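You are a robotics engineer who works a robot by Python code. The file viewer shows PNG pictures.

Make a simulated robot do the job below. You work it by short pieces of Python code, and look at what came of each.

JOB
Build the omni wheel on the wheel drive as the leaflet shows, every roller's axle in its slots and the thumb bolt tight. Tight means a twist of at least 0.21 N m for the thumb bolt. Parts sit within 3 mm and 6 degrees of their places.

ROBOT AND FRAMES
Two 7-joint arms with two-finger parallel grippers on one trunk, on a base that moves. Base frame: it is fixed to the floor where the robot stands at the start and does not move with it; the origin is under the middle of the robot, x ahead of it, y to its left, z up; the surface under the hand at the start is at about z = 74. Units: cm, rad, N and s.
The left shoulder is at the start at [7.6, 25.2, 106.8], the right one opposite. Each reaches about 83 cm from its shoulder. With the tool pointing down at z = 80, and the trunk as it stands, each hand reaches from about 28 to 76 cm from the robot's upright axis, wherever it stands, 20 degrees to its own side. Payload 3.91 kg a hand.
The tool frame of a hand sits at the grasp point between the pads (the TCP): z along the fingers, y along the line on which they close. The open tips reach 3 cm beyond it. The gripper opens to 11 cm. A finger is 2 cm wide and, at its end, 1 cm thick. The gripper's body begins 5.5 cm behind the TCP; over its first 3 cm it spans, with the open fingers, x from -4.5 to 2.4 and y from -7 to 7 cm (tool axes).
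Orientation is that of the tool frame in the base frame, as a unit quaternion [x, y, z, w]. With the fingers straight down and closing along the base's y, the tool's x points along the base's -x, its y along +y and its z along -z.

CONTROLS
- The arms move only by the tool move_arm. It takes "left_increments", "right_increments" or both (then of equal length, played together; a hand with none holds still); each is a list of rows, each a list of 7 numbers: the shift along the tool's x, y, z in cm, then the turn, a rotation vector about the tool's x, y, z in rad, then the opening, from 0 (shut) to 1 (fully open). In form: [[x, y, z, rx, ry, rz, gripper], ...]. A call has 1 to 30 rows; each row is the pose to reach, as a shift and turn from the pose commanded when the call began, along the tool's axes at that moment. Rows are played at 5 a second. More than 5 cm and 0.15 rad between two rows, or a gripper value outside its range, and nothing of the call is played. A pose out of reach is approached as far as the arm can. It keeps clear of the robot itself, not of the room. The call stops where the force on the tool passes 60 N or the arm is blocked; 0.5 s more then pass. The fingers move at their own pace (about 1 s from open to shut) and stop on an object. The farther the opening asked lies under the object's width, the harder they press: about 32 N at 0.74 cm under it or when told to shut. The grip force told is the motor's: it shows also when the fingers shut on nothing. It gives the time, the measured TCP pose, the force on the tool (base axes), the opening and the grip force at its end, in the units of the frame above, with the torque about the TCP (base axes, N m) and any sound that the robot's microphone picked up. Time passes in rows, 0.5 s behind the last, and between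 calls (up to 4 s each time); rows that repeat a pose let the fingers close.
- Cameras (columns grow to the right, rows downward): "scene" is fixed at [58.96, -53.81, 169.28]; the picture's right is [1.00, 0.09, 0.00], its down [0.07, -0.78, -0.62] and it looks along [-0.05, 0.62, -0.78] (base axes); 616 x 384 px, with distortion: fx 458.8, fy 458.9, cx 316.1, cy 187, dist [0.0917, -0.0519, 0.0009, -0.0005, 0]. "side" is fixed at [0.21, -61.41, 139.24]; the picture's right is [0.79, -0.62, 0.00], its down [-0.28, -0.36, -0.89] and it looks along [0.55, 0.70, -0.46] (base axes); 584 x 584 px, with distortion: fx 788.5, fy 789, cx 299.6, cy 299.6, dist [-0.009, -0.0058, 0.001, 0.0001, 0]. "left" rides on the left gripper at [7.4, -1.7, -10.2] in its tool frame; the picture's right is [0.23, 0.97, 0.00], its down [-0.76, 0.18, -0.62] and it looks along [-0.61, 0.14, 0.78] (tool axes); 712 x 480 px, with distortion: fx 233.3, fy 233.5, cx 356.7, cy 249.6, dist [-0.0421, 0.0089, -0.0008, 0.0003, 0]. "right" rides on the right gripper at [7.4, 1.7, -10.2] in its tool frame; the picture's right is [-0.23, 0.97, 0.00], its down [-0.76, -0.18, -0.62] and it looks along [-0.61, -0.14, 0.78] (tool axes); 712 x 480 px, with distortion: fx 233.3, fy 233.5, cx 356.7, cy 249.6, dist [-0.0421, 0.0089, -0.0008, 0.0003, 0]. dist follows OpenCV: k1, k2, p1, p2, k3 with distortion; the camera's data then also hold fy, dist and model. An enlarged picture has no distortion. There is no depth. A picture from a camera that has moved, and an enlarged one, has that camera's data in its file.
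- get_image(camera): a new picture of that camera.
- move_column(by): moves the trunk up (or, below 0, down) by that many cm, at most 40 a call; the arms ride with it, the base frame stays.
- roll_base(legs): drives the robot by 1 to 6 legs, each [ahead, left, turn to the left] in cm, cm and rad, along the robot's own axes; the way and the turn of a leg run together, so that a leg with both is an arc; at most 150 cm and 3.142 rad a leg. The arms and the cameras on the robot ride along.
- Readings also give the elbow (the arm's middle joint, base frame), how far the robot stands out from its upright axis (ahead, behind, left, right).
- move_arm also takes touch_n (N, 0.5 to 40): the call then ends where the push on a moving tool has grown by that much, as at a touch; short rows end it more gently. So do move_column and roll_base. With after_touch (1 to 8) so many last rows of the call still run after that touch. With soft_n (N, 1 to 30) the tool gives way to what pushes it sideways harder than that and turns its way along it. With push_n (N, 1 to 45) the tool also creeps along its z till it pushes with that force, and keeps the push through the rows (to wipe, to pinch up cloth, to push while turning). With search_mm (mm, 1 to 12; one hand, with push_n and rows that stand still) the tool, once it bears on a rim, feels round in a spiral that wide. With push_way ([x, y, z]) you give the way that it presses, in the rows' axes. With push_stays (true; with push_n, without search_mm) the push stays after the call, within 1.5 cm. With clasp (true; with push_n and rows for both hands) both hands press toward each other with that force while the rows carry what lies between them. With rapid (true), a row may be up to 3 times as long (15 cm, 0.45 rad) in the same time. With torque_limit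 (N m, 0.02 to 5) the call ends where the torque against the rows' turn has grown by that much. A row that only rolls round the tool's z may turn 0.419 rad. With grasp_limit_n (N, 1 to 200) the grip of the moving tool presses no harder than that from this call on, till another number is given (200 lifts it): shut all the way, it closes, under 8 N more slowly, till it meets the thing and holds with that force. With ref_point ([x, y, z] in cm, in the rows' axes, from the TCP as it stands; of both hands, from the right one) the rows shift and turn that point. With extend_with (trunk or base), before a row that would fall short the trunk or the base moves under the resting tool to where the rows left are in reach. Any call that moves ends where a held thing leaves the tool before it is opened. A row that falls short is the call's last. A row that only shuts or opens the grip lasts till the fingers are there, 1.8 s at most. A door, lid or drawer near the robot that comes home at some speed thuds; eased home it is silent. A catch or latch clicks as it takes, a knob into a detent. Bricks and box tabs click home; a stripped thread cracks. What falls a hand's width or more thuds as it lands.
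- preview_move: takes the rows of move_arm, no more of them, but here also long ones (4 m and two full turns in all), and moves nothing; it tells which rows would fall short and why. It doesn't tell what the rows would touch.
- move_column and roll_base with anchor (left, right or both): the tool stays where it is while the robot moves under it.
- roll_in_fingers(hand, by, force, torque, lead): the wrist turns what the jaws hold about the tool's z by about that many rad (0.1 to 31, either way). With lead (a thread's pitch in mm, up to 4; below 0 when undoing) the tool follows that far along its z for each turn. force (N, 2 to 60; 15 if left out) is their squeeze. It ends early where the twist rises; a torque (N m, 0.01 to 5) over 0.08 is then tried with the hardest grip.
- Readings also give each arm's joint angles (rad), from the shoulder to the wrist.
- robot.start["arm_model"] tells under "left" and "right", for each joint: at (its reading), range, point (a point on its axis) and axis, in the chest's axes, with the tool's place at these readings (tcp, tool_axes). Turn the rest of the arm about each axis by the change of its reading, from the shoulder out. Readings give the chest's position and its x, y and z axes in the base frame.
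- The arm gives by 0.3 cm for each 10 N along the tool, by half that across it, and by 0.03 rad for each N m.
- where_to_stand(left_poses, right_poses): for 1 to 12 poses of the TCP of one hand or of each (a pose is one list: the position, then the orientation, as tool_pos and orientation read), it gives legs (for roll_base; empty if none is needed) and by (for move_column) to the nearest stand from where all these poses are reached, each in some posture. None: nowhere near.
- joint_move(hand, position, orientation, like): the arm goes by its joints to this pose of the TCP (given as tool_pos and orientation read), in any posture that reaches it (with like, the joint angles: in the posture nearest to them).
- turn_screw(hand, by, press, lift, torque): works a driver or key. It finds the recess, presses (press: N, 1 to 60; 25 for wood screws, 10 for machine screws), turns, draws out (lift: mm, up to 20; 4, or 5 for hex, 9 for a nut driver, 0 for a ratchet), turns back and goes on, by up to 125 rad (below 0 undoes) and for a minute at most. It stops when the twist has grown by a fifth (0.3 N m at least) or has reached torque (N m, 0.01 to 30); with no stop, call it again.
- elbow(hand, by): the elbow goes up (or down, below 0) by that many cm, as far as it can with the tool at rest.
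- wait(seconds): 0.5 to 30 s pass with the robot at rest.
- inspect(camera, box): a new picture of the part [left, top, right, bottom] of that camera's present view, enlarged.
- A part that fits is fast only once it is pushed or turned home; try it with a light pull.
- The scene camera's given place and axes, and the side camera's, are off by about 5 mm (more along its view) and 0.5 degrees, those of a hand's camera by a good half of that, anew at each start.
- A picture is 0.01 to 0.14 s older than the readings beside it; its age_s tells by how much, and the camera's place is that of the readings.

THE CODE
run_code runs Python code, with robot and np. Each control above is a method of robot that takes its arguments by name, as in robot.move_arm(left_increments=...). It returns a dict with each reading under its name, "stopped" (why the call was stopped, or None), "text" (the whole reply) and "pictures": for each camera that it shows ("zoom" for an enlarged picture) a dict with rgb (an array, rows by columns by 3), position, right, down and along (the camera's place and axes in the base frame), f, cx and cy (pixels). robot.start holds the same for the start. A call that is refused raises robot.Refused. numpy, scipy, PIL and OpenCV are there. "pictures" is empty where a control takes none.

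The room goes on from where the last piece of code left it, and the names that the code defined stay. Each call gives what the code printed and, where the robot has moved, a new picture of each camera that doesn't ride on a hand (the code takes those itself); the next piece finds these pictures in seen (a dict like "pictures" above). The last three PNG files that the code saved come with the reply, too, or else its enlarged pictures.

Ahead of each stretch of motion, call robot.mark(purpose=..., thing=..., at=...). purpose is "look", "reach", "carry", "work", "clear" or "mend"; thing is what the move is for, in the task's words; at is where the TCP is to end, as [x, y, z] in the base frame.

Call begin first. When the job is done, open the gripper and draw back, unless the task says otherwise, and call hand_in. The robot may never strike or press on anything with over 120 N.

Request:
begin()

```text
The code runs in /workdir/runs/start0.
time_s: 0.0
left_tool_pos: [42.4, 45.44, 106.56]
left_orientation: [-0.001, 1.0, 0.0, 0.001]
left_contact_force: [1.0, -1.0, 0.0]
left_torque: [0.0, -0.01, 0.0]
left_gripper_width: 11.0
left_grasp_force: 0.0
left_joint angles: [0.286, 1.955, 0.56, 1.805, 1.997, -1.728, 0.428]
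left_elbow: [13.76, 55.23, 119.48]
right_tool_pos: [42.82, -37.97, 103.59]
right_orientation: [0.0, 1.0, 0.0, 0.0]
right_contact_force: [0.0, 0.2, 0.1]
right_torque: [-0.01, -0.02, -0.01]
right_gripper_width: 11.01
right_grasp_force: 0.0
right_joint angles: [0.173, 2.054, 0.611, 1.965, 2.049, -1.557, 0.627]
right_elbow: [16.33, -54.02, 121.8]
trunk travel left (down, up): [-33.1, 18.4]
robot x, y, heading: [-0.22, 0.1, 0.001]
stands out: [47.9, 31.0, 63.0, 61.8]
chest position: [5.94, 0.04, 107.87]
chest axes: [[0.8488, 0.0, -0.5288], [0.0, 1.0, 0.0], [0.5288, 0.0, 0.8488]]
at 0 s; pictures: scene, side
```

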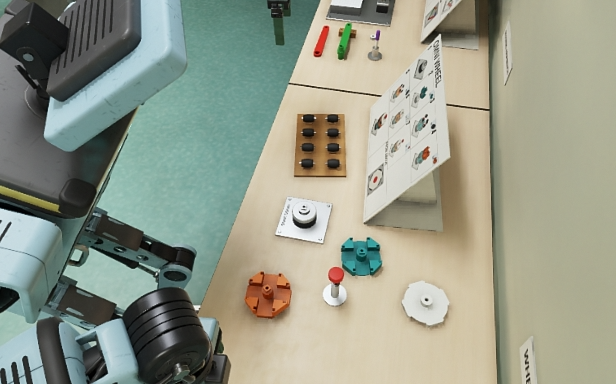

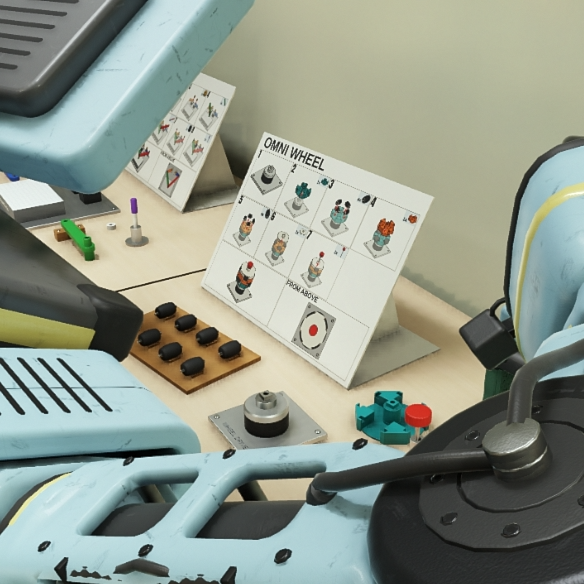

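```python
from PIL import Image
import cv2
def save(p,name):
    Image.fromarray(p['rgb'] if isinstance(p,dict) else p).save(name)
print(robot.start.keys())
r=robot.inspect(camera='side',box=[195,125,445,395]); save(r['pictures']['zoom'],'a.png'); print(r['text'], r['pictures']['zoom']['rgb'].shape)
r=robot.inspect(camera='side',box=[235,140,345,250]); save(r['pictures']['zoom'],'b.png')
r=robot.inspect(camera='side',box=[315,170,425,280]); save(r['pictures']['zoom'],'c.png')
```

```text
dict_keys(['stopped', 'text', 'time_s', 'left_tool_pos', 'left_orientation', 'left_contact_force', 'left_torque', 'left_gripper_width', 'left_grasp_force', 'left_joint angles', 'left_elbow', 'right_tool_pos', 'right_orientation', 'right_contact_force', 'right_torque', 'right_gripper_width', 'right_grasp_force', 'right_joint angles', 'right_elbow', 'trunk travel left (down, up)', 'robot x, y, heading', 'stands out', 'chest position', 'chest axes', 'pictures', 'arm_model'])
2.16 times; it has an f, cx and cy of its own (584, 584, 3)
at 0 s; pictures: a.png, b.png, c.png
```

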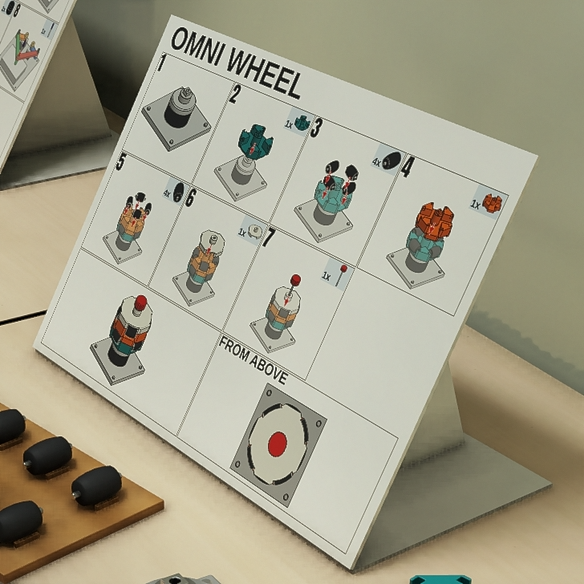

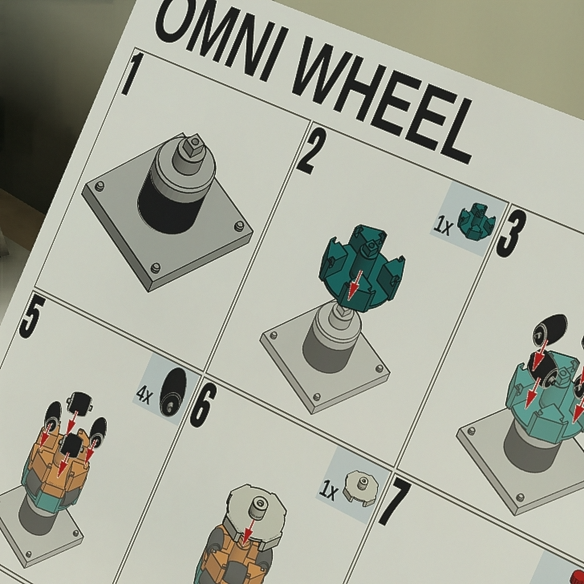

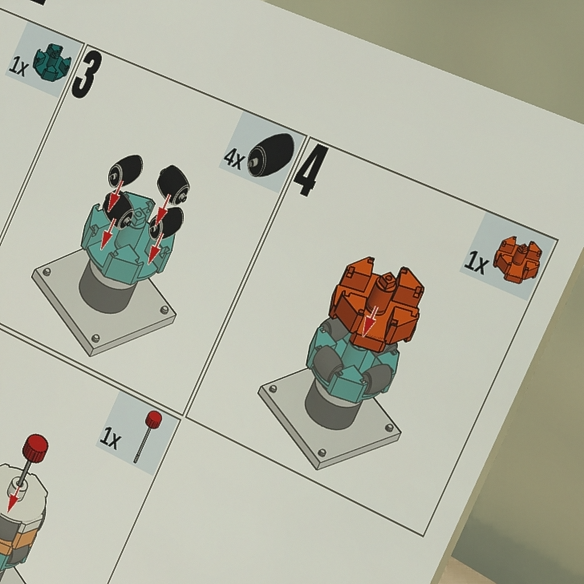

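```python
def zoom(cam,box,name=None):
    r=robot.inspect(camera=cam,box=box); p=r['pictures']['zoom']
    if name: save(p,name)
    return p
def hcat(ps,name):
    ims=[p['rgb'] if isinstance(p,dict) else p for p in ps]
    h=max(i.shape[0] for i in ims)
    ims=[np.pad(i,((0,h-i.shape[0]),(0,0),(0,0))) for i in ims]
    save(np.hstack(ims),name)
hcat([zoom('side',[215,195,280,260]),zoom('side',[255,210,320,275])],'a.png')
hcat([zoom('side',[215,250,275,310]),zoom('side',[280,295,350,365])],'b.png')
hcat([zoom('side',[270,165,330,225]),zoom('side',[350,205,415,270])],'c.png')
```

```text
at 0 s; pictures: a.png, b.png, c.png
```

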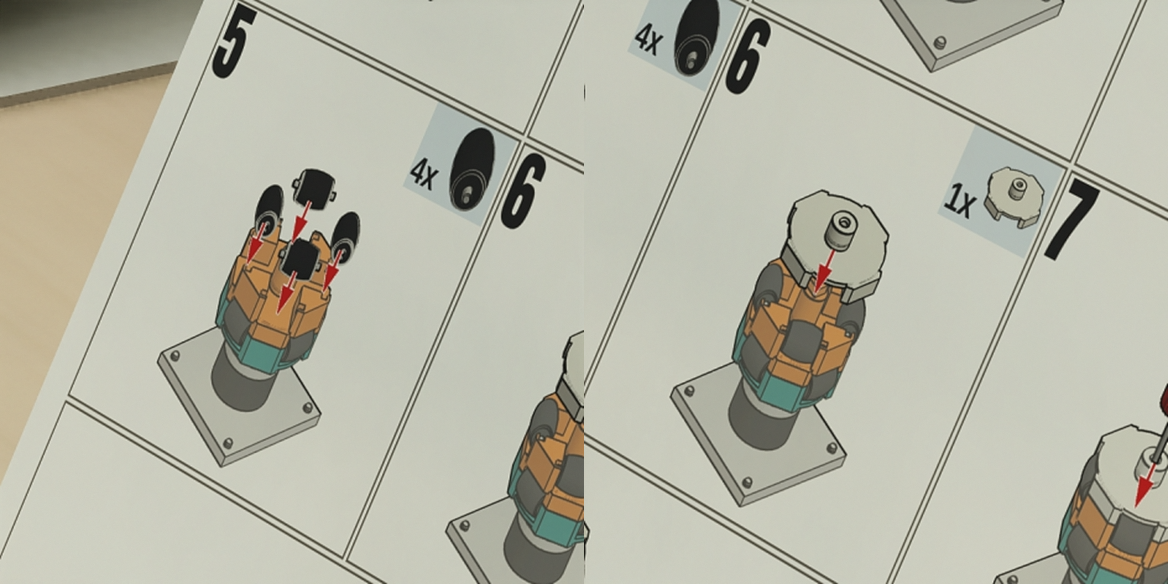

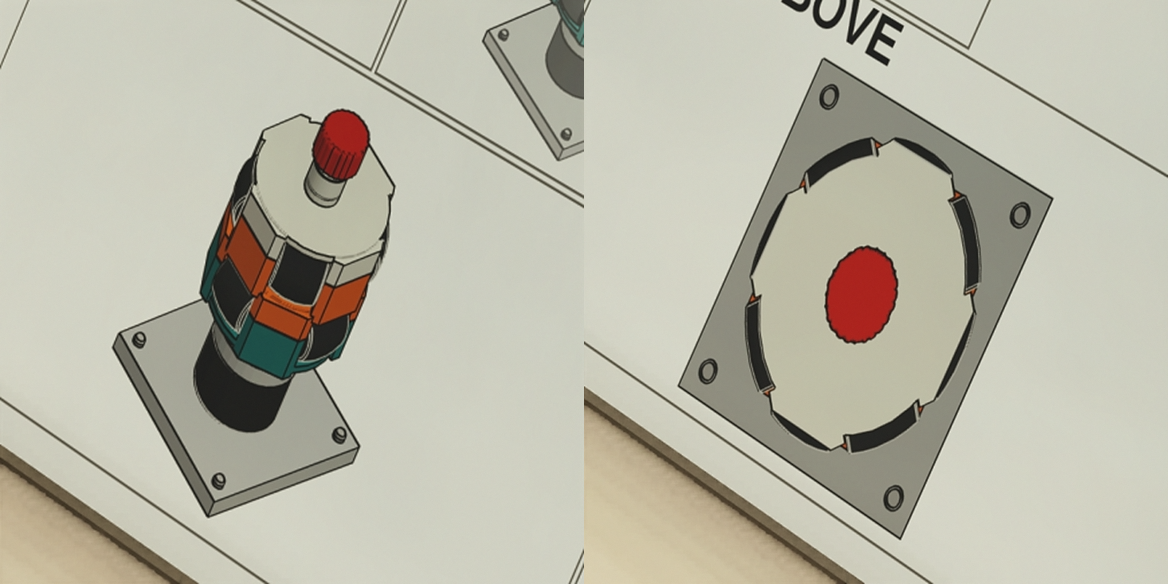

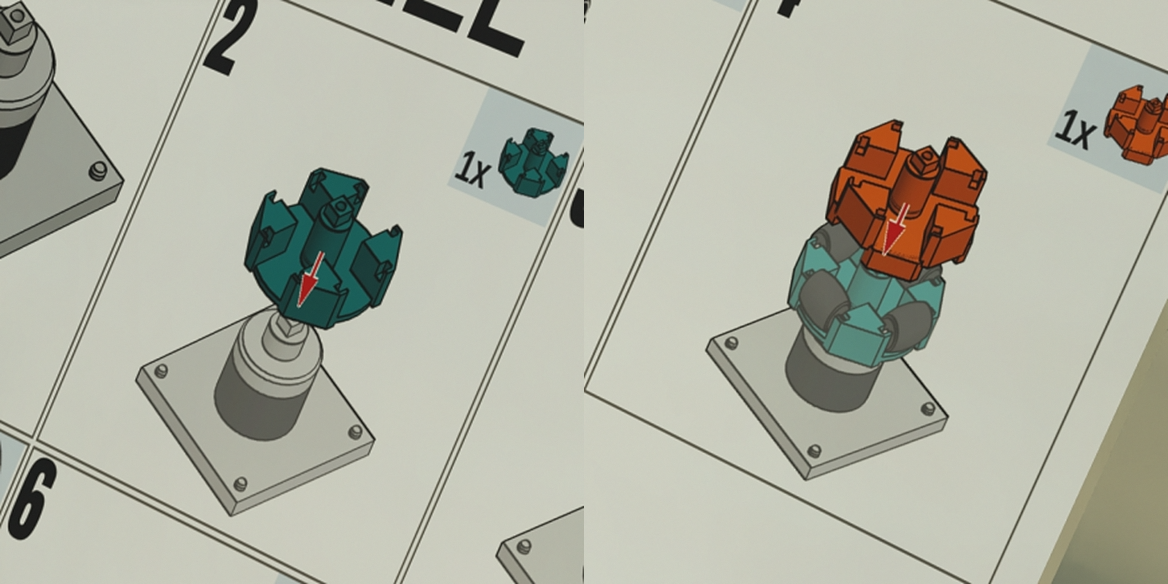

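```python
Z={}
Z['sd']=zoom('scene',[265,190,345,250]);Z['st']=zoom('scene',[325,228,405,288]);Z['so']=zoom('scene',[228,265,308,325]);Z['sw']=zoom('scene',[386,273,466,333]);Z['sb']=zoom('scene',[295,257,375,317]);Z['sr']=zoom('scene',[270,105,370,180])
for k in Z: print(k,Z[k]['rgb'].shape,{a:Z[k][a] for a in Z[k] if a!='rgb'})
hcat([Z['sd'],Z['st']],'a.png');hcat([Z['so'],Z['sw']],'b.png');hcat([Z['sb'],Z['sr']],'c.png')
```

```text
sd (385, 616, 3) {'position': array([ 58.96, -53.81, 169.28]), 'right': array([0.9962, 0.0875, 0.    ]), 'down': array([ 0.0686, -0.7813, -0.6204]), 'along': array([-0.0543,  0.618 , -0.7843]), 'f': 2950.2, 'cx': 379.1, 'cy': -19.4, 'age_s': 0.067}
st (385, 616, 3) {'position': array([ 58.96, -53.81, 169.28]), 'right': array([0.9962, 0.0875, 0.    ]), 'down': array([ 0.0686, -0.7813, -0.6204]), 'along': array([-0.0543,  0.618 , -0.7843]), 'f': 2958.2, 'cx': -6.2, 'cy': -263.2, 'age_s': 0.067}
so (385, 616, 3) {'position': array([ 58.96, -53.81, 169.28]), 'right': array([0.9962, 0.0875, 0.    ]), 'down': array([ 0.0686, -0.7813, -0.6204]), 'along': array([-0.0543,  0.618 , -0.7843]), 'f': 2978.5, 'cx': 618.1, 'cy': -503.1, 'age_s': 0.067}
sw (385, 616, 3) {'position': array([ 58.96, -53.81, 169.28]), 'right': array([0.9962, 0.0875, 0.    ]), 'down': array([ 0.0686, -0.7813, -0.6204]), 'along': array([-0.0543,  0.618 , -0.7843]), 'f': 2974.4, 'cx': -396.9, 'cy': -550.8, 'age_s': 0.067}
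sb (385, 616, 3) {'position': array([ 58.96, -53.81, 169.28]), 'right': array([0.9962, 0.0875, 0.    ]), 'down': array([ 0.0686, -0.7813, -0.6204]), 'along': array([-0.0543,  0.618 , -0.7843]), 'f': 2978.5, 'cx': 185.7, 'cy': -452.5, 'age_s': 0.067}
sr (385, 616, 3) {'position': array([ 58.96, -53.81, 169.28]), 'right': array([0.9962, 0.0875, 0.    ]), 'down': array([ 0.0686, -0.7813, -0.6204]), 'along': array([-0.0543,  0.618 , -0.7843]), 'f': 2361.4, 'cx': 287.8, 'cy': 420.8, 'age_s': 0.067}
at 0 s; pictures: a.png, b.png, c.png
```

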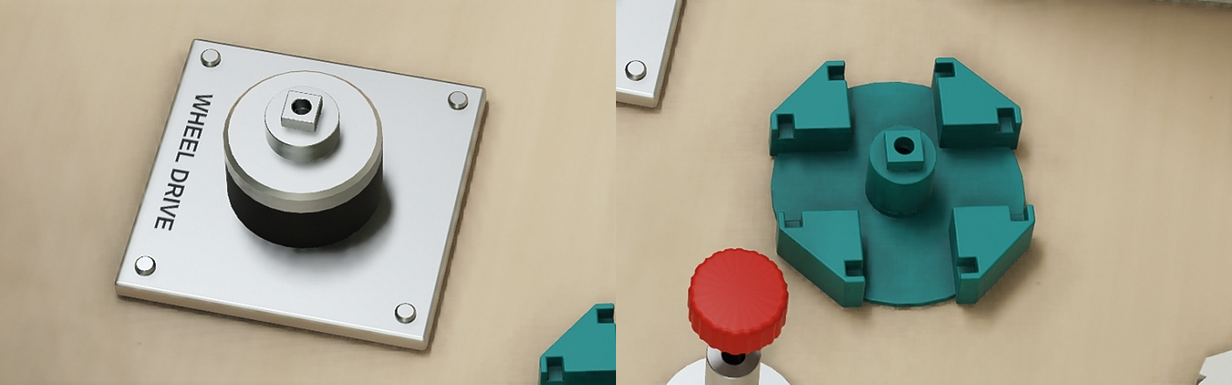

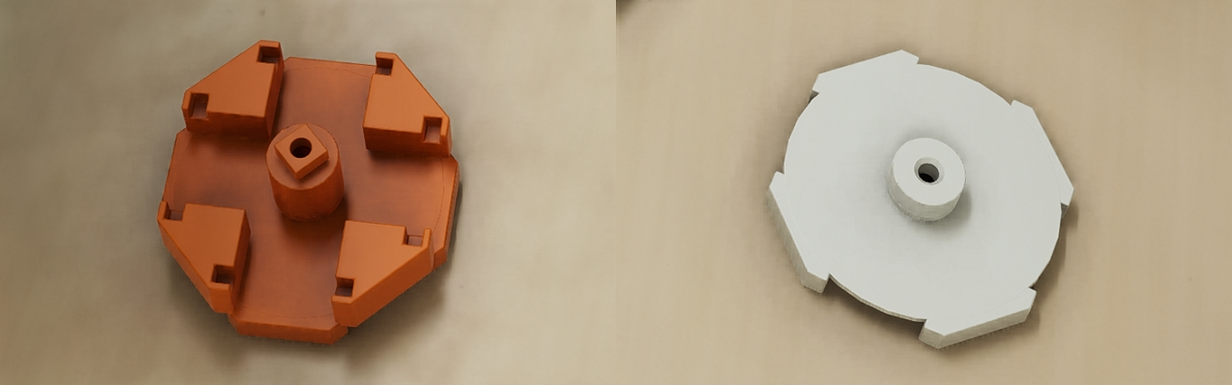

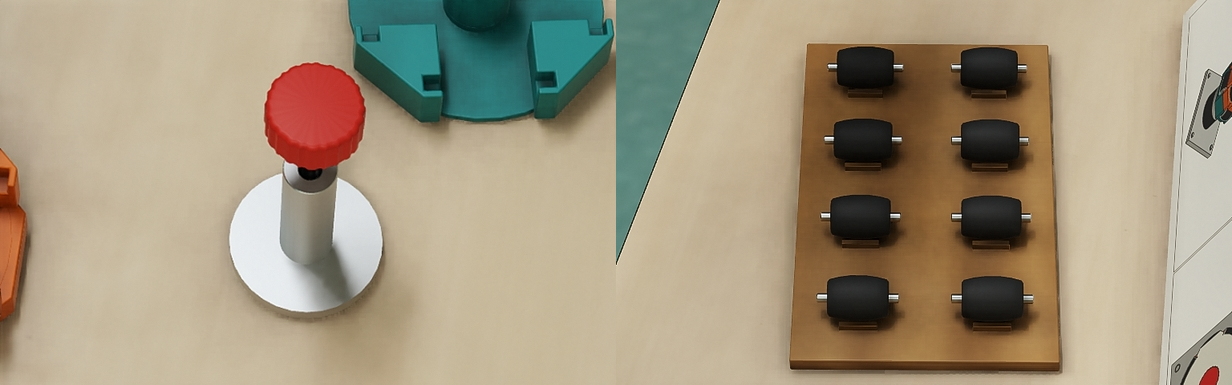

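```python
Z['dd']=zoom('side',[205,355,330,480]);Z['dt']=zoom('side',[345,365,445,465]);Z['dr']=zoom('side',[120,270,270,420])
hcat([Z['dd'],Z['dt']],'a.png');hcat([Z['dr']],'b.png')
L0=robot.get_image(camera='left')['pictures']['left'];R0=robot.get_image(camera='right')['pictures']['right']
hcat([L0,R0],'c.png')
print({a:R0[a] for a in R0 if a!='rgb'})
print(robot.start['arm_model'])
print({a:v for a,v in robot.start['pictures']['side'].items() if a!='rgb'})
```

```text
{'position': array([ 35.36, -36.18, 113.78]), 'right': array([ 2.282e-01,  9.737e-01, -3.000e-04]), 'down': array([ 0.7623, -0.1785,  0.6221]), 'along': array([ 0.6056, -0.1423, -0.7829]), 'f': 233.3, 'cx': 356.7, 'cy': 249.6, 'fy': 233.5, 'dist': array([-0.0421,  0.0089, -0.0008,  0.0003,  0.    ]), 'model': 'radial', 'age_s': 0.039}
{'left': {'at': [0.28641, 1.9539, 0.55955, 1.80467, 1.99596, -1.72875, 0.42691], 'range': [[-1.15192, 2.96706], [-0.40143, 2.56563], [-2.56563, 2.56563], [0.03491, 2.51327], [-2.86234, 2.86234], [-2.00713, 2.00713], [-3.00197, 3.00197]], 'point': [[2.0, 18.2, 0.0], [2.0, 25.2, 0.0], [0.95, 34.46, 3.58], [0.51, 55.47, 14.07], [7.35, 54.03, 21.6], [21.56, 45.5, 34.32], [24.47, 45.51, 29.66]], 'axis': [[0.0, -1.0, 0.0], [0.9593, 0.0, 0.2824], [0.1056, -0.9275, -0.3586], [0.7312, 0.3169, -0.6041], [-0.6801, 0.4081, -0.6091], [-0.3504, -0.9107, -0.2189], [-0.5291, -0.0004, 0.8486]], 'slides': [False, False, False, False, False, False, False], 'tcp': [31.61, 45.51, 18.2], 'tool_axes': [[-0.8486, -0.0009, -0.5291], [-0.001, 1.0, -0.0002], [0.5291, 0.0004, -0.8486]]}, 'right': {'at': [0.17261, 2.05338, 0.61156, 1.96472, 2.04937, -1.55718, 0.62692], 'range': [[-1.15192, 2.96706], [-0.40143, 2.56563], [-2.56563, 2.56563], [0.03491, 2.51327], [-2.86234, 2.86234], [-2.00713, 2.00713],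 [-3.00197, 3.00197]], 'point': [[2.0, -18.2, 0.0], [2.0, -25.2, 0.0], [1.2, -34.04, 4.56], [1.51, -53.88, 17.14], [8.94, -50.27, 23.25], [23.46, -38.03, 31.96], [26.37, -38.02, 27.29]], 'axis': [[0.0, -1.0, 0.0], [-0.9851, 0.0, -0.1717], [-0.0797, -0.8858, 0.4572], [-0.6901, 0.38, 0.6159], [0.6948, 0.586, 0.417], [0.4975, -0.8103, 0.3097], [0.5287, 0.0002, -0.8488]], 'slides': [False, False, False, False, False, False, False], 'tcp': [33.5, -38.02, 15.83], 'tool_axes': [[-0.8488, 0.0009, -0.5287], [0.0006, 1.0, 0.0006], [0.5287, 0.0002, -0.8488]]}}
{'position': array([  0.21, -61.41, 139.24]), 'right': array([ 0.7862, -0.618 ,  0.    ]), 'down': array([-0.2826, -0.3595, -0.8893]), 'along': array([ 0.5496,  0.6992, -0.4573]), 'f': 788.5, 'cx': 299.6, 'cy': 299.6, 'fy': 789.0, 'dist': array([-0.009 , -0.0058,  0.001 ,  0.0001,  0.    ]), 'model': 'radial', 'age_s': 0.075}
at 0 s; pictures: a.png, b.png, c.png
```

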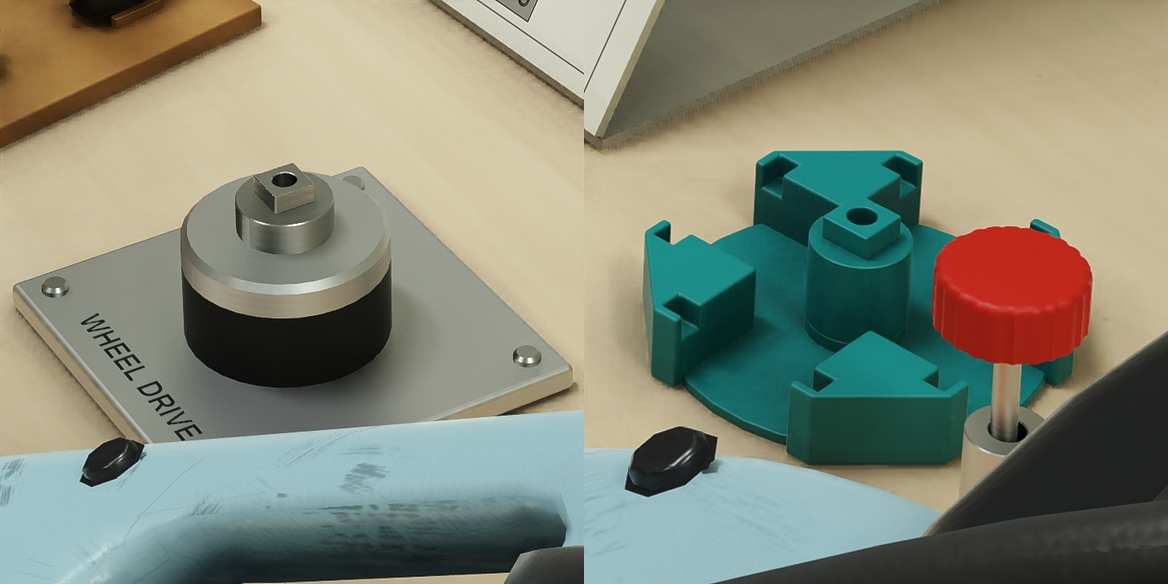

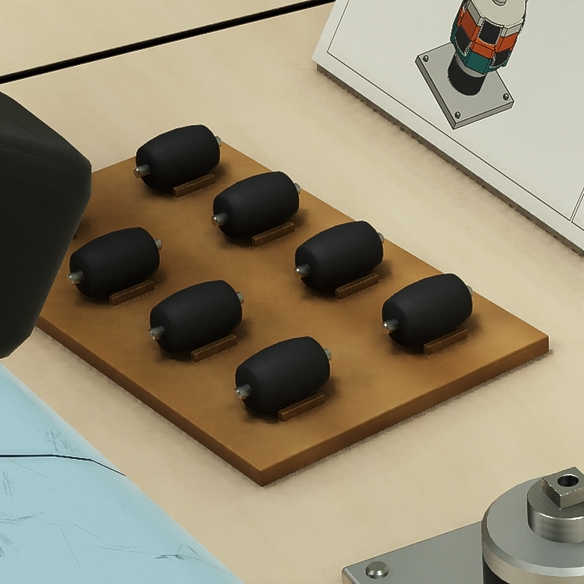

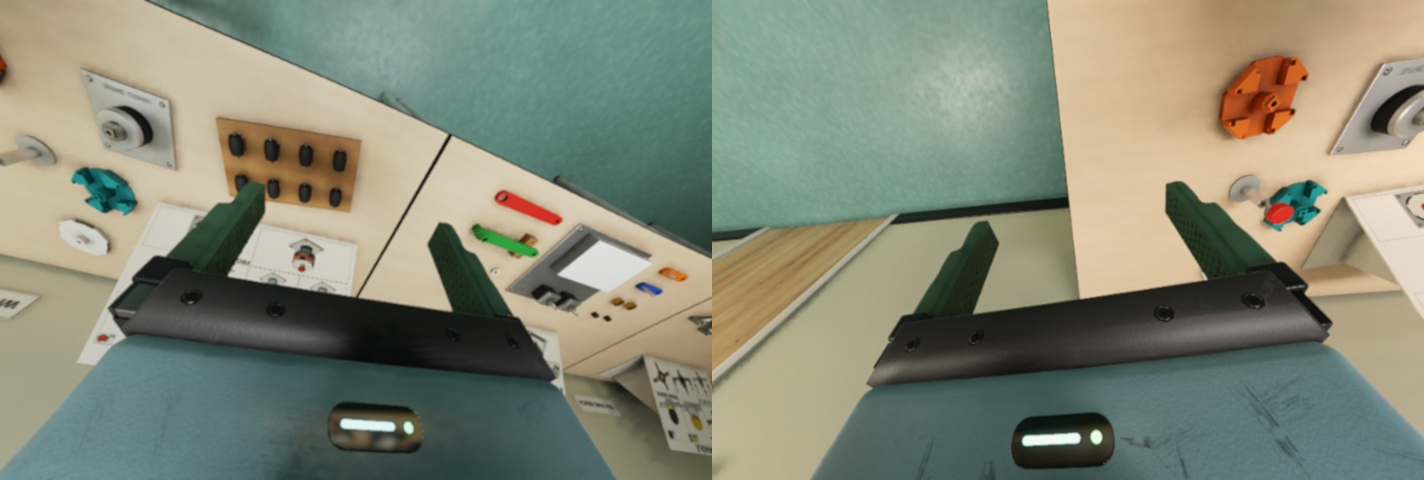

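```python
from scipy.spatial.transform import Rotation as Rot
from scipy.optimize import least_squares
np.set_printoptions(precision=3,suppress=True,linewidth=160)
def ray(p,u,v):
    if 'dist' in p and p.get('dist') is not None:
        K=np.array([[p['f'],0,p['cx']],[0,p.get('fy',p['f']),p['cy']],[0,0,1]])
        x,y=cv2.undistortPoints(np.array([[[u,v]]],float),K,np.array(p['dist'],float))[0,0]
    else:
        x=(u-p['cx'])/p['f'];y=(v-p['cy'])/p['f']
    d=x*np.array(p['right'])+y*np.array(p['down'])+np.array(p['along'])
    return np.array(p['position'],float),d/np.linalg.norm(d)
def proj(p,X):
    X=np.atleast_2d(X)-np.array(p['position'])
    z=X@p['along'];x=X@p['right']/z;y=X@p['down']/z
    if 'dist' in p and p.get('dist') is not None:
        k1,k2,p1,p2,k3=p['dist'];r2=x*x+y*y;s=1+k1*r2+k2*r2**2+k3*r2**3
        x,y=x*s+2*p1*x*y+p2*(r2+2*x*x),y*s+p1*(r2+2*y*y)+2*p2*x*y
    return np.stack([x*p['f']+p['cx'],y*p.get('fy',p['f'])+p['cy']],-1)
def onz(p,u,v,z):
    o,d=ray(p,u,v);return o+d*(z-o[2])/d[2]
def tri(*obs):
    A=np.zeros((3,3));b=np.zeros(3);rs=[ray(*o) for o in obs]
    for o,d in rs:
        M=np.eye(3)-np.outer(d,d);A+=M;b+=M@o
    X=np.linalg.solve(A,b)
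    return X,[round(float(np.linalg.norm(np.cross(X-o,d))),3) for o,d in rs]
print('drive hole',tri((Z['sd'],301.5,105.5),(Z['dd'],284,179.5)))
print('drive screw',tri((Z['sd'],210,56),(Z['dd'],54,283)))
print('drive screw',tri((Z['sd'],405,312),(Z['dd'],527,353)))
print('teal hole',tri((Z['st'],904-616,146),(Z['dt'],861-584,216)))
print('bolt top',tri((Z['sb'],314,106),(Z['dt'],1012-584,268)))
print('board corner',tri((Z['sr'],790-616,361),(Z['dr'],262,472)))
print('board corner',tri((Z['sr'],1060-616,363),(Z['dr'],549,336)))
print('axle',tri((Z['sr'],818-616,297),(Z['dr'],239,393)))
print('orange',onz(Z['so'],301,148,77.5),'white',onz(Z['sw'],928-616,170,76.5))
```

```text
drive hole (array([50.496,  9.893, 80.538]), [0.073, 0.073])
drive screw (array([46.153, 15.5  , 75.708]), [0.034, 0.034])
drive screw (array([54.841,  4.251, 75.791]), [0.063, 0.063])
teal hole (array([64.652,  0.357, 78.299]), [0.056, 0.056])
bolt top (array([59.128, -9.213, 84.591]), [0.088, 0.088])
board corner (array([46.275, 23.504, 75.433]), [0.04, 0.04])
board corner (array([60.164, 24.536, 75.57 ]), [0.01, 0.01])
axle (array([47.393, 26.86 , 76.767]), [0.025, 0.025])
orange [ 44.457 -10.122  77.5  ] white [78.789 -9.187 76.5  ]
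at 0 s; pictures: none, as the robot has not moved
```

```python
Z['Ld']=zoom('left',[60,60,200,175]);Z['Lr']=zoom('left',[205,105,375,220]);Z['Lt']=zoom('left',[40,160,160,260])
Z['Ro']=zoom('right',[490,50,620,145]);Z['Rd']=zoom('right',[592,50,712,160]);Z['Rt']=zoom('right',[505,160,630,245])
hcat([Z['Ld'],Z['Lr']],'a.png');hcat([Z['Lt'],Z['Rt']],'b.png');hcat([Z['Ro'],Z['Rd']],'c.png')
for k in ['Ld','Lr','Lt','Ro','Rd','Rt']: print(k,Z[k]['rgb'].shape,{a:Z[k][a] for a in Z[k] if a!='rgb'})
```

```text
Ld (481, 712, 3) {'position': array([ 35.  ,  43.85, 116.74]), 'right': array([-0.23 ,  0.973,  0.002]), 'down': array([0.761, 0.179, 0.624]), 'along': array([ 0.607,  0.145, -0.781]), 'f': 915.2, 'cx': 1282.4, 'cy': 779.4, 'age_s': 0.031}
Lr (481, 712, 3) {'position': array([ 35.  ,  43.85, 116.74]), 'right': array([-0.23 ,  0.973,  0.002]), 'down': array([0.761, 0.179, 0.624]), 'along': array([ 0.607,  0.145, -0.781]), 'f': 942.8, 'cx': 634.3, 'cy': 600.6, 'age_s': 0.031}
Lt (481, 712, 3) {'position': array([ 35.  ,  43.85, 116.74]), 'right': array([-0.23 ,  0.973,  0.002]), 'down': array([0.761, 0.179, 0.624]), 'along': array([ 0.607,  0.145, -0.781]), 'f': 1067.3, 'cx': 1581.5, 'cy': 429.1, 'age_s': 0.031}
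Ro (481, 712, 3) {'position': array([ 35.36, -36.18, 113.78]), 'right': array([ 0.228,  0.974, -0.   ]), 'down': array([ 0.762, -0.178,  0.622]), 'along': array([ 0.606, -0.142, -0.783]), 'f': 1095.7, 'cx': -612.0, 'cy': 981.1, 'age_s': 0.039}
Rd (481, 712, 3) {'position': array([ 35.36, -36.18, 113.78]), 'right': array([ 0.228,  0.974, -0.   ]), 'down': array([ 0.762, -0.178,  0.622]), 'along': array([ 0.606, -0.142, -0.783]), 'f': 967.1, 'cx': -905.1, 'cy': 865.5, 'age_s': 0.039}
Rt (481, 712, 3) {'position': array([ 35.36, -36.18, 113.78]), 'right': array([ 0.228,  0.974, -0.   ]), 'down': array([ 0.762, -0.178,  0.622]), 'along': array([ 0.606, -0.142, -0.783]), 'f': 1229.4, 'cx': -794.0, 'cy': 498.1, 'age_s': 0.039}
at 0 s; pictures: a.png, b.png, c.png
```

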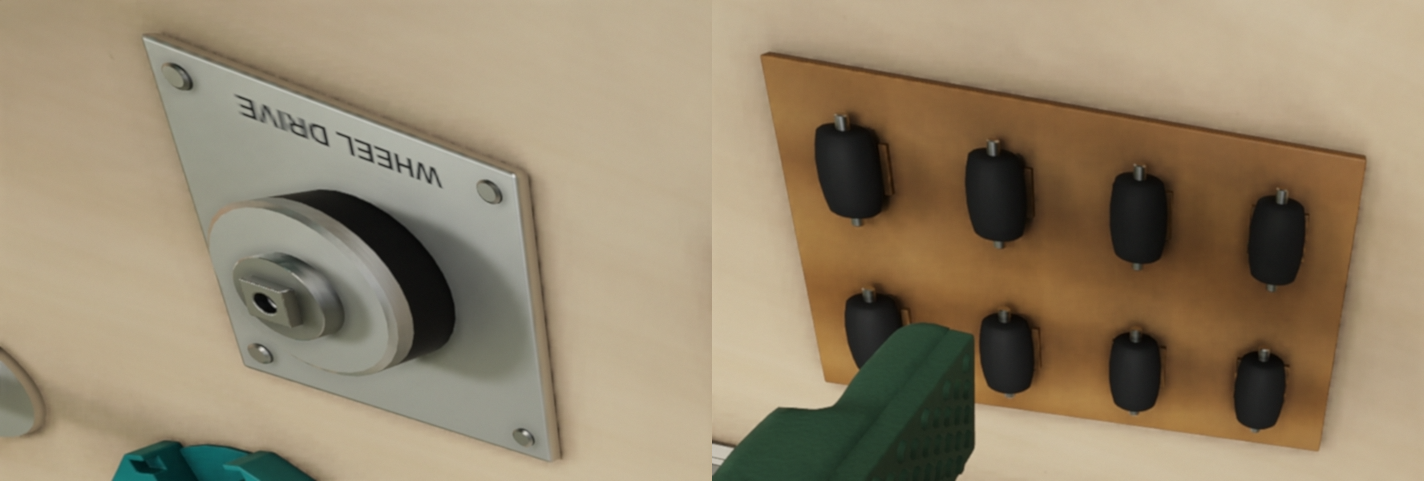

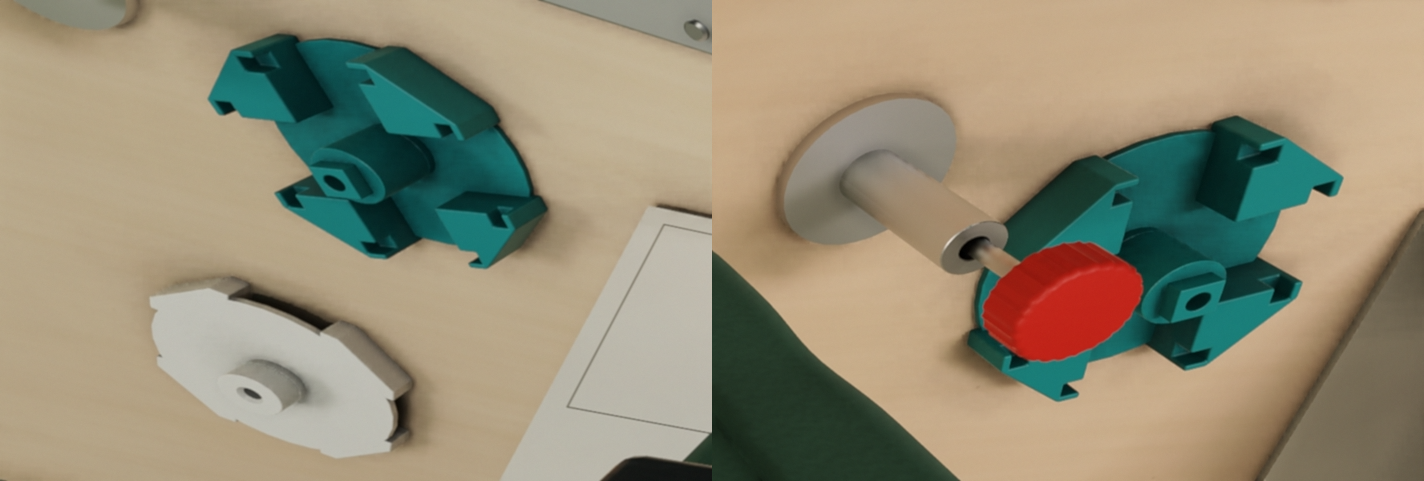

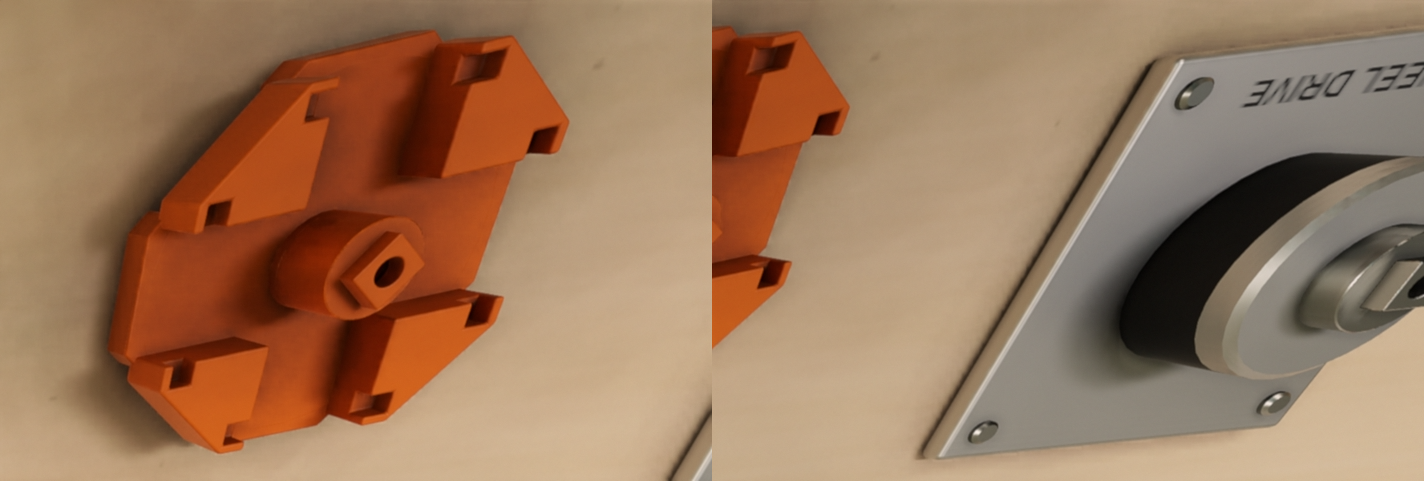

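```python
for k in Z: Z[k]['cam']={'s':'scene','d':'side','L':'left','R':'right'}[k[0]]
def zoom(cam,box,name=None):
    r=robot.inspect(camera=cam,box=[float(b) for b in box]); p=r['pictures']['zoom'];p['cam']=cam
    if name: save(p,name)
    return p
def img(cam):
    p=robot.get_image(camera=cam)['pictures'][cam];p['cam']=cam;return p
CAMS=['scene','side','left','right']
ERR={c:np.zeros(6) for c in CAMS}
def cor(p,e=None):
    e=ERR[p['cam']] if e is None else e
    R=np.stack([p['right'],p['down'],p['along']],1)
    U,_,Vt=np.linalg.svd(R);R=U@Vt
    R2=R@Rot.from_rotvec(e[3:]).as_matrix()
    q=dict(p);q['position']=np.array(p['position'])+R@e[:3];q['right'],q['down'],q['along']=R2.T
    return q
OBS={
'dhole':[('sd',301.5,105.5),('dd',284,179.5),('Ld',265.5,303)],
'dsNW':[('sd',210,56),('dd',54,283),('Ld',487,192)],
'dsSE':[('sd',405,312),('dd',527,353),('Ld',257,354),('Rd',984-712,433)],
'dsSW':[('sd',144.5,264),('Ld',174,77),('Rd',1196-712,94)],
'dsNE':[('sd',457.5,99),('Ld',522,438),('Rd',1276-712,404)],
'thole':[('st',904-616,146),('dt',861-584,216),('Lt',334,183),('Rt',1198-712,301)],
'ohole':[('so',301,148),('Ro',389,272)],
'whole':[('sw',928-616,170),('Lt',249,393)],
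'btop':[('sb',314,106),('dt',1012-584,268),('Rt',1076-712,313)],
'bSW':[('sr',790-616,361),('dr',262,472),('Lr',762-712,56)],
'bSE':[('sr',1060-616,363),('dr',549,336),('Lr',825-712,381)],
'bNW':[('sr',807-616,43),('Lr',1365-712,159)],
'bNE':[('sr',1048-616,45),('Lr',1319-712,451)],
}
PTS={}
def BA(OBS,verbose=True,extra=None):
    names=[n for n in OBS if len(OBS[n])>=2]
    X0=np.array([tri(*[(cor(Z[k]),u,v) for k,u,v in OBS[n]])[0] for n in names])
    def res(x,show=False):
        E={c:x[6*i:6*i+6] for i,c in enumerate(CAMS)};X=x[24:].reshape(-1,3)
        out=[];cache={}
        for n,P in zip(names,X):
            rr=[]
            for k,u,v in OBS[n]:
                if k not in cache: cache[k]=cor(Z[k],E[Z[k]['cam']])
                q=cache[k];d=np.linalg.norm(P-q['position'])
                sig=np.hypot(1.0,0.02*q['f']/d)
                e=proj(q,P)[0]-[u,v];out+=list(e/sig);rr.append((k,np.round(e,1).tolist()))
            if show: print(n,P,rr)
        for c in CAMS:
            s=np.array([.4,.4,.7,.007,.007,.007])*(1 if c in('scene','side') else .5)
            out+=list(E[c]/s)
        if extra: out+=list(extra(E,dict(zip(names,X))))
        return np.array(out)
    x0=np.concatenate([np.concatenate([ERR[c] for c in CAMS]),X0.ravel()])
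    s=least_squares(res,x0,loss='soft_l1',f_scale=2,x_scale='jac')
    for i,c in enumerate(CAMS): ERR[c]=s.x[6*i:6*i+6]
    PTS.update(dict(zip(names,s.x[24:].reshape(-1,3))))
    if verbose: res(s.x,True)
    print(ERR,s.cost)
    return s
s=BA(OBS)
hcat([zoom('right',[150,160,330,340]),zoom('right',[420,160,600,320])],'a.png')
hcat([zoom('left',[120,160,300,300]),zoom('left',[400,200,560,340])],'b.png')
```

```text
dhole [50.529  9.729 80.189] [('sd', [0.1, 0.8]), ('dd', [-0.6, -0.4]), ('Ld', [-0.0, 0.1])]
dsNW [46.211 15.289 75.433] [('sd', [-0.3, -0.2]), ('dd', [0.5, -0.1]), ('Ld', [0.2, -0.2])]
dsSE [54.82   4.115 75.45 ] [('sd', [0.0, 0.2]), ('dd', [0.0, -0.2]), ('Ld', [0.1, -0.1]), ('Rd', [0.0, 0.0])]
dsSW [44.969  5.405 75.466] [('sd', [0.4, 0.0]), ('Ld', [-0.1, 0.1]), ('Rd', [-0.0, -0.3])]
dsNE [56.091 14.019 75.418] [('sd', [0.0, -0.3]), ('Ld', [-0.1, -0.0]), ('Rd', [-0.1, -0.1])]
thole [64.602  0.27  77.845] [('st', [0.4, -0.4]), ('dt', [-0.2, 0.3]), ('Lt', [-0.1, -0.6]), ('Rt', [-0.0, 0.5])]
ohole [ 44.727 -10.99   78.855] [('so', [-0.2, -0.6]), ('Ro', [-0.3, 0.1])]
whole [78.445 -9.786 76.881] [('sw', [-0.5, 0.3]), ('Lt', [0.1, 0.7])]
btop [59.072 -9.281 84.194] [('sb', [0.2, 0.6]), ('dt', [0.1, -0.0]), ('Rt', [0.4, -0.2])]
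bSW [46.389 23.324 75.07 ] [('sr', [0.7, 0.0]), ('dr', [-0.2, -0.0]), ('Lr', [-0.1, -0.3])]
bSE [60.18  24.303 75.145] [('sr', [-0.5, -0.6]), ('dr', [0.4, 0.5]), ('Lr', [-0.0, 0.4])]
bNW [44.599 47.052 75.154] [('sr', [-0.4, 0.1]), ('Lr', [0.0, 0.3])]
bNE [58.485 48.134 75.054] [('sr', [0.0, -0.0]), ('Lr', [-0.0, -0.0])]
{'scene': array([ 0.085,  0.425,  0.685,  0.   , -0.   ,  0.004]), 'side': array([-0.112, -0.105,  0.894, -0.005,  0.002,  0.004]), 'left': array([ 0.074,  0.088, -0.207, -0.002,  0.   , -0.001]), 'right': array([-0.121, -0.023, -0.049, -0.002, -0.001, -0.003])} 6.623298215715483
at 0 s; pictures: a.png, b.png
```

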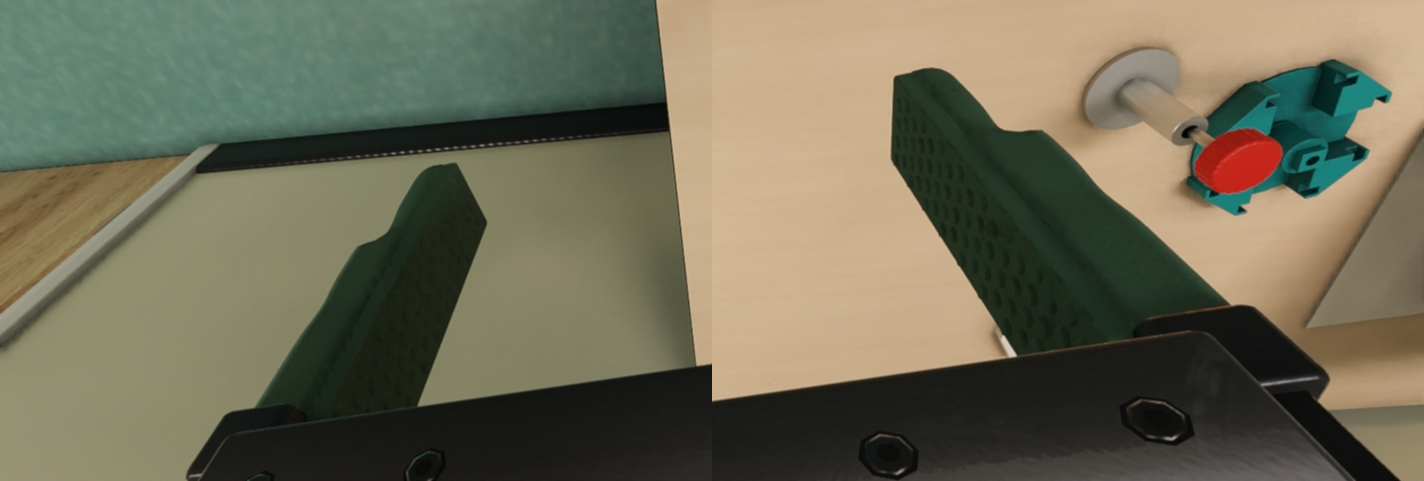

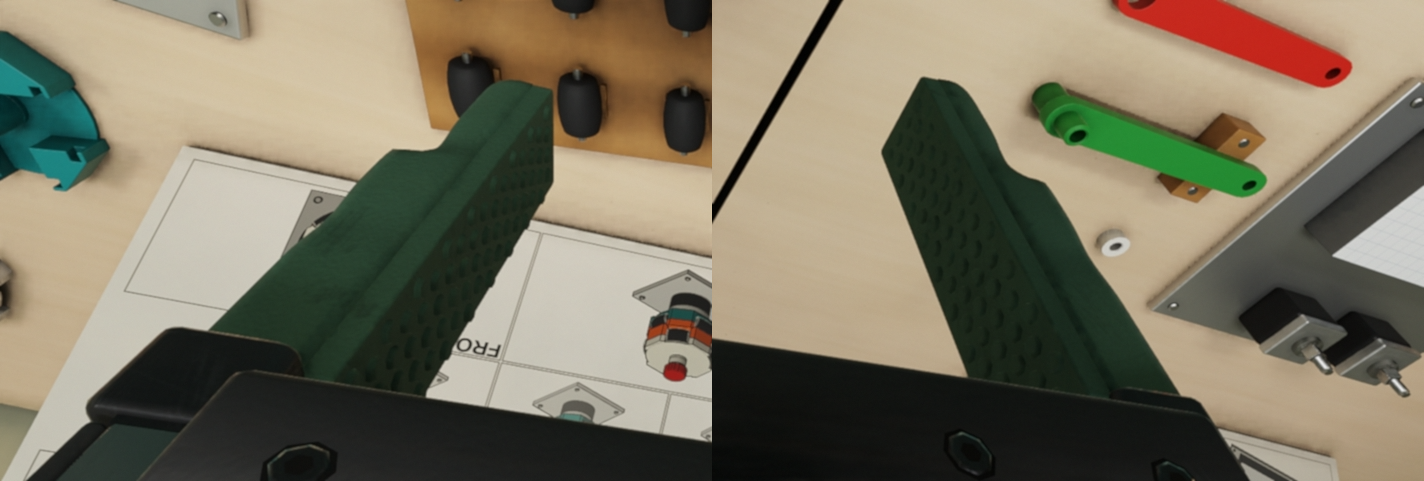

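```python
S=dict(robot.start)
def pose(h,r=None):
    r=S if r is None else r
    return np.array(r[h+'_tool_pos'],float),Rot.from_quat(r[h+'_orientation'])
Z['Rf1']=zoom('right',[240,205,320,260]);Z['Rf2']=zoom('right',[425,168,505,222])
Z['Lf1']=zoom('left',[215,170,295,224]);Z['Lf2']=zoom('left',[400,208,480,262])
def draw(p,X,col=(255,0,0),r=3,im=None,line=False,closed=False):
    im=p['rgb'].copy() if im is None else im
    uv=proj(cor(p),X)
    if line:
        cv2.polylines(im,[np.round(uv*16).astype(np.int32)],closed,col,1,cv2.LINE_AA,4)
    else:
        for u,v in uv:
            if abs(u)<1e4 and abs(v)<1e4: cv2.circle(im,(int(round(u*16)),int(round(v*16))),r*16,col,1,cv2.LINE_AA,4)
    return im
def gam(im,g=0.6):
    im=im['rgb'] if isinstance(im,dict) else im
    return (255*(im/255.)**g).astype(np.uint8)
tips=np.array([[sx,sy*5.5,3] for sx in(-1,1) for sy in (-1,1)],float)
P,R=pose('right');hcat([draw(Z[k],P+R.apply(tips),im=gam(Z[k])) for k in('Rf1','Rf2')],'a.png')
for k in('Rf1','Rf2'):print(proj(cor(Z[k]),P+R.apply(tips)),Z[k]['f'])
P,R=pose('left');hcat([draw(Z[k],P+R.apply(tips),im=gam(Z[k])) for k in('Lf1','Lf2')],'b.png')
for k in('Lf1','Lf2'):print(proj(cor(Z[k]),P+R.apply(tips)))
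for h,k in (('left','Lf1'),('right','Rf1')):
    P,R=pose(h);print(R.inv().apply(Z[k]['position']-P),[R.inv().apply(Z[k][a]) for a in('right','down','along')])
```

```text
[[ 411.696  330.858]
 [1792.268   64.744]
 [ 303.463  125.551]
 [1793.558 -187.594]] 2018.2
[[-1201.397   658.418]
 [  173.086   393.478]
 [-1309.153   454.016]
 [  174.371   142.252]] 2009.3
[[ 465.193  347.047]
 [1836.486  617.841]
 [ 463.285   94.363]
 [1942.804  412.488]]
[[-1172.188    10.577]
 [  218.378   285.176]
 [-1174.123  -245.658]
 [  326.19     76.937]]
[  7.383  -1.575 -10.195] [array([ 0.228,  0.974, -0.002]), array([-0.762,  0.177, -0.623]), array([-0.606,  0.144,  0.783])]
[  7.46   1.79 -10.19] [array([-0.228,  0.974,  0.   ]), array([-0.762, -0.178, -0.622]), array([-0.606, -0.142,  0.783])]
at 0 s; pictures: a.png, b.png
```

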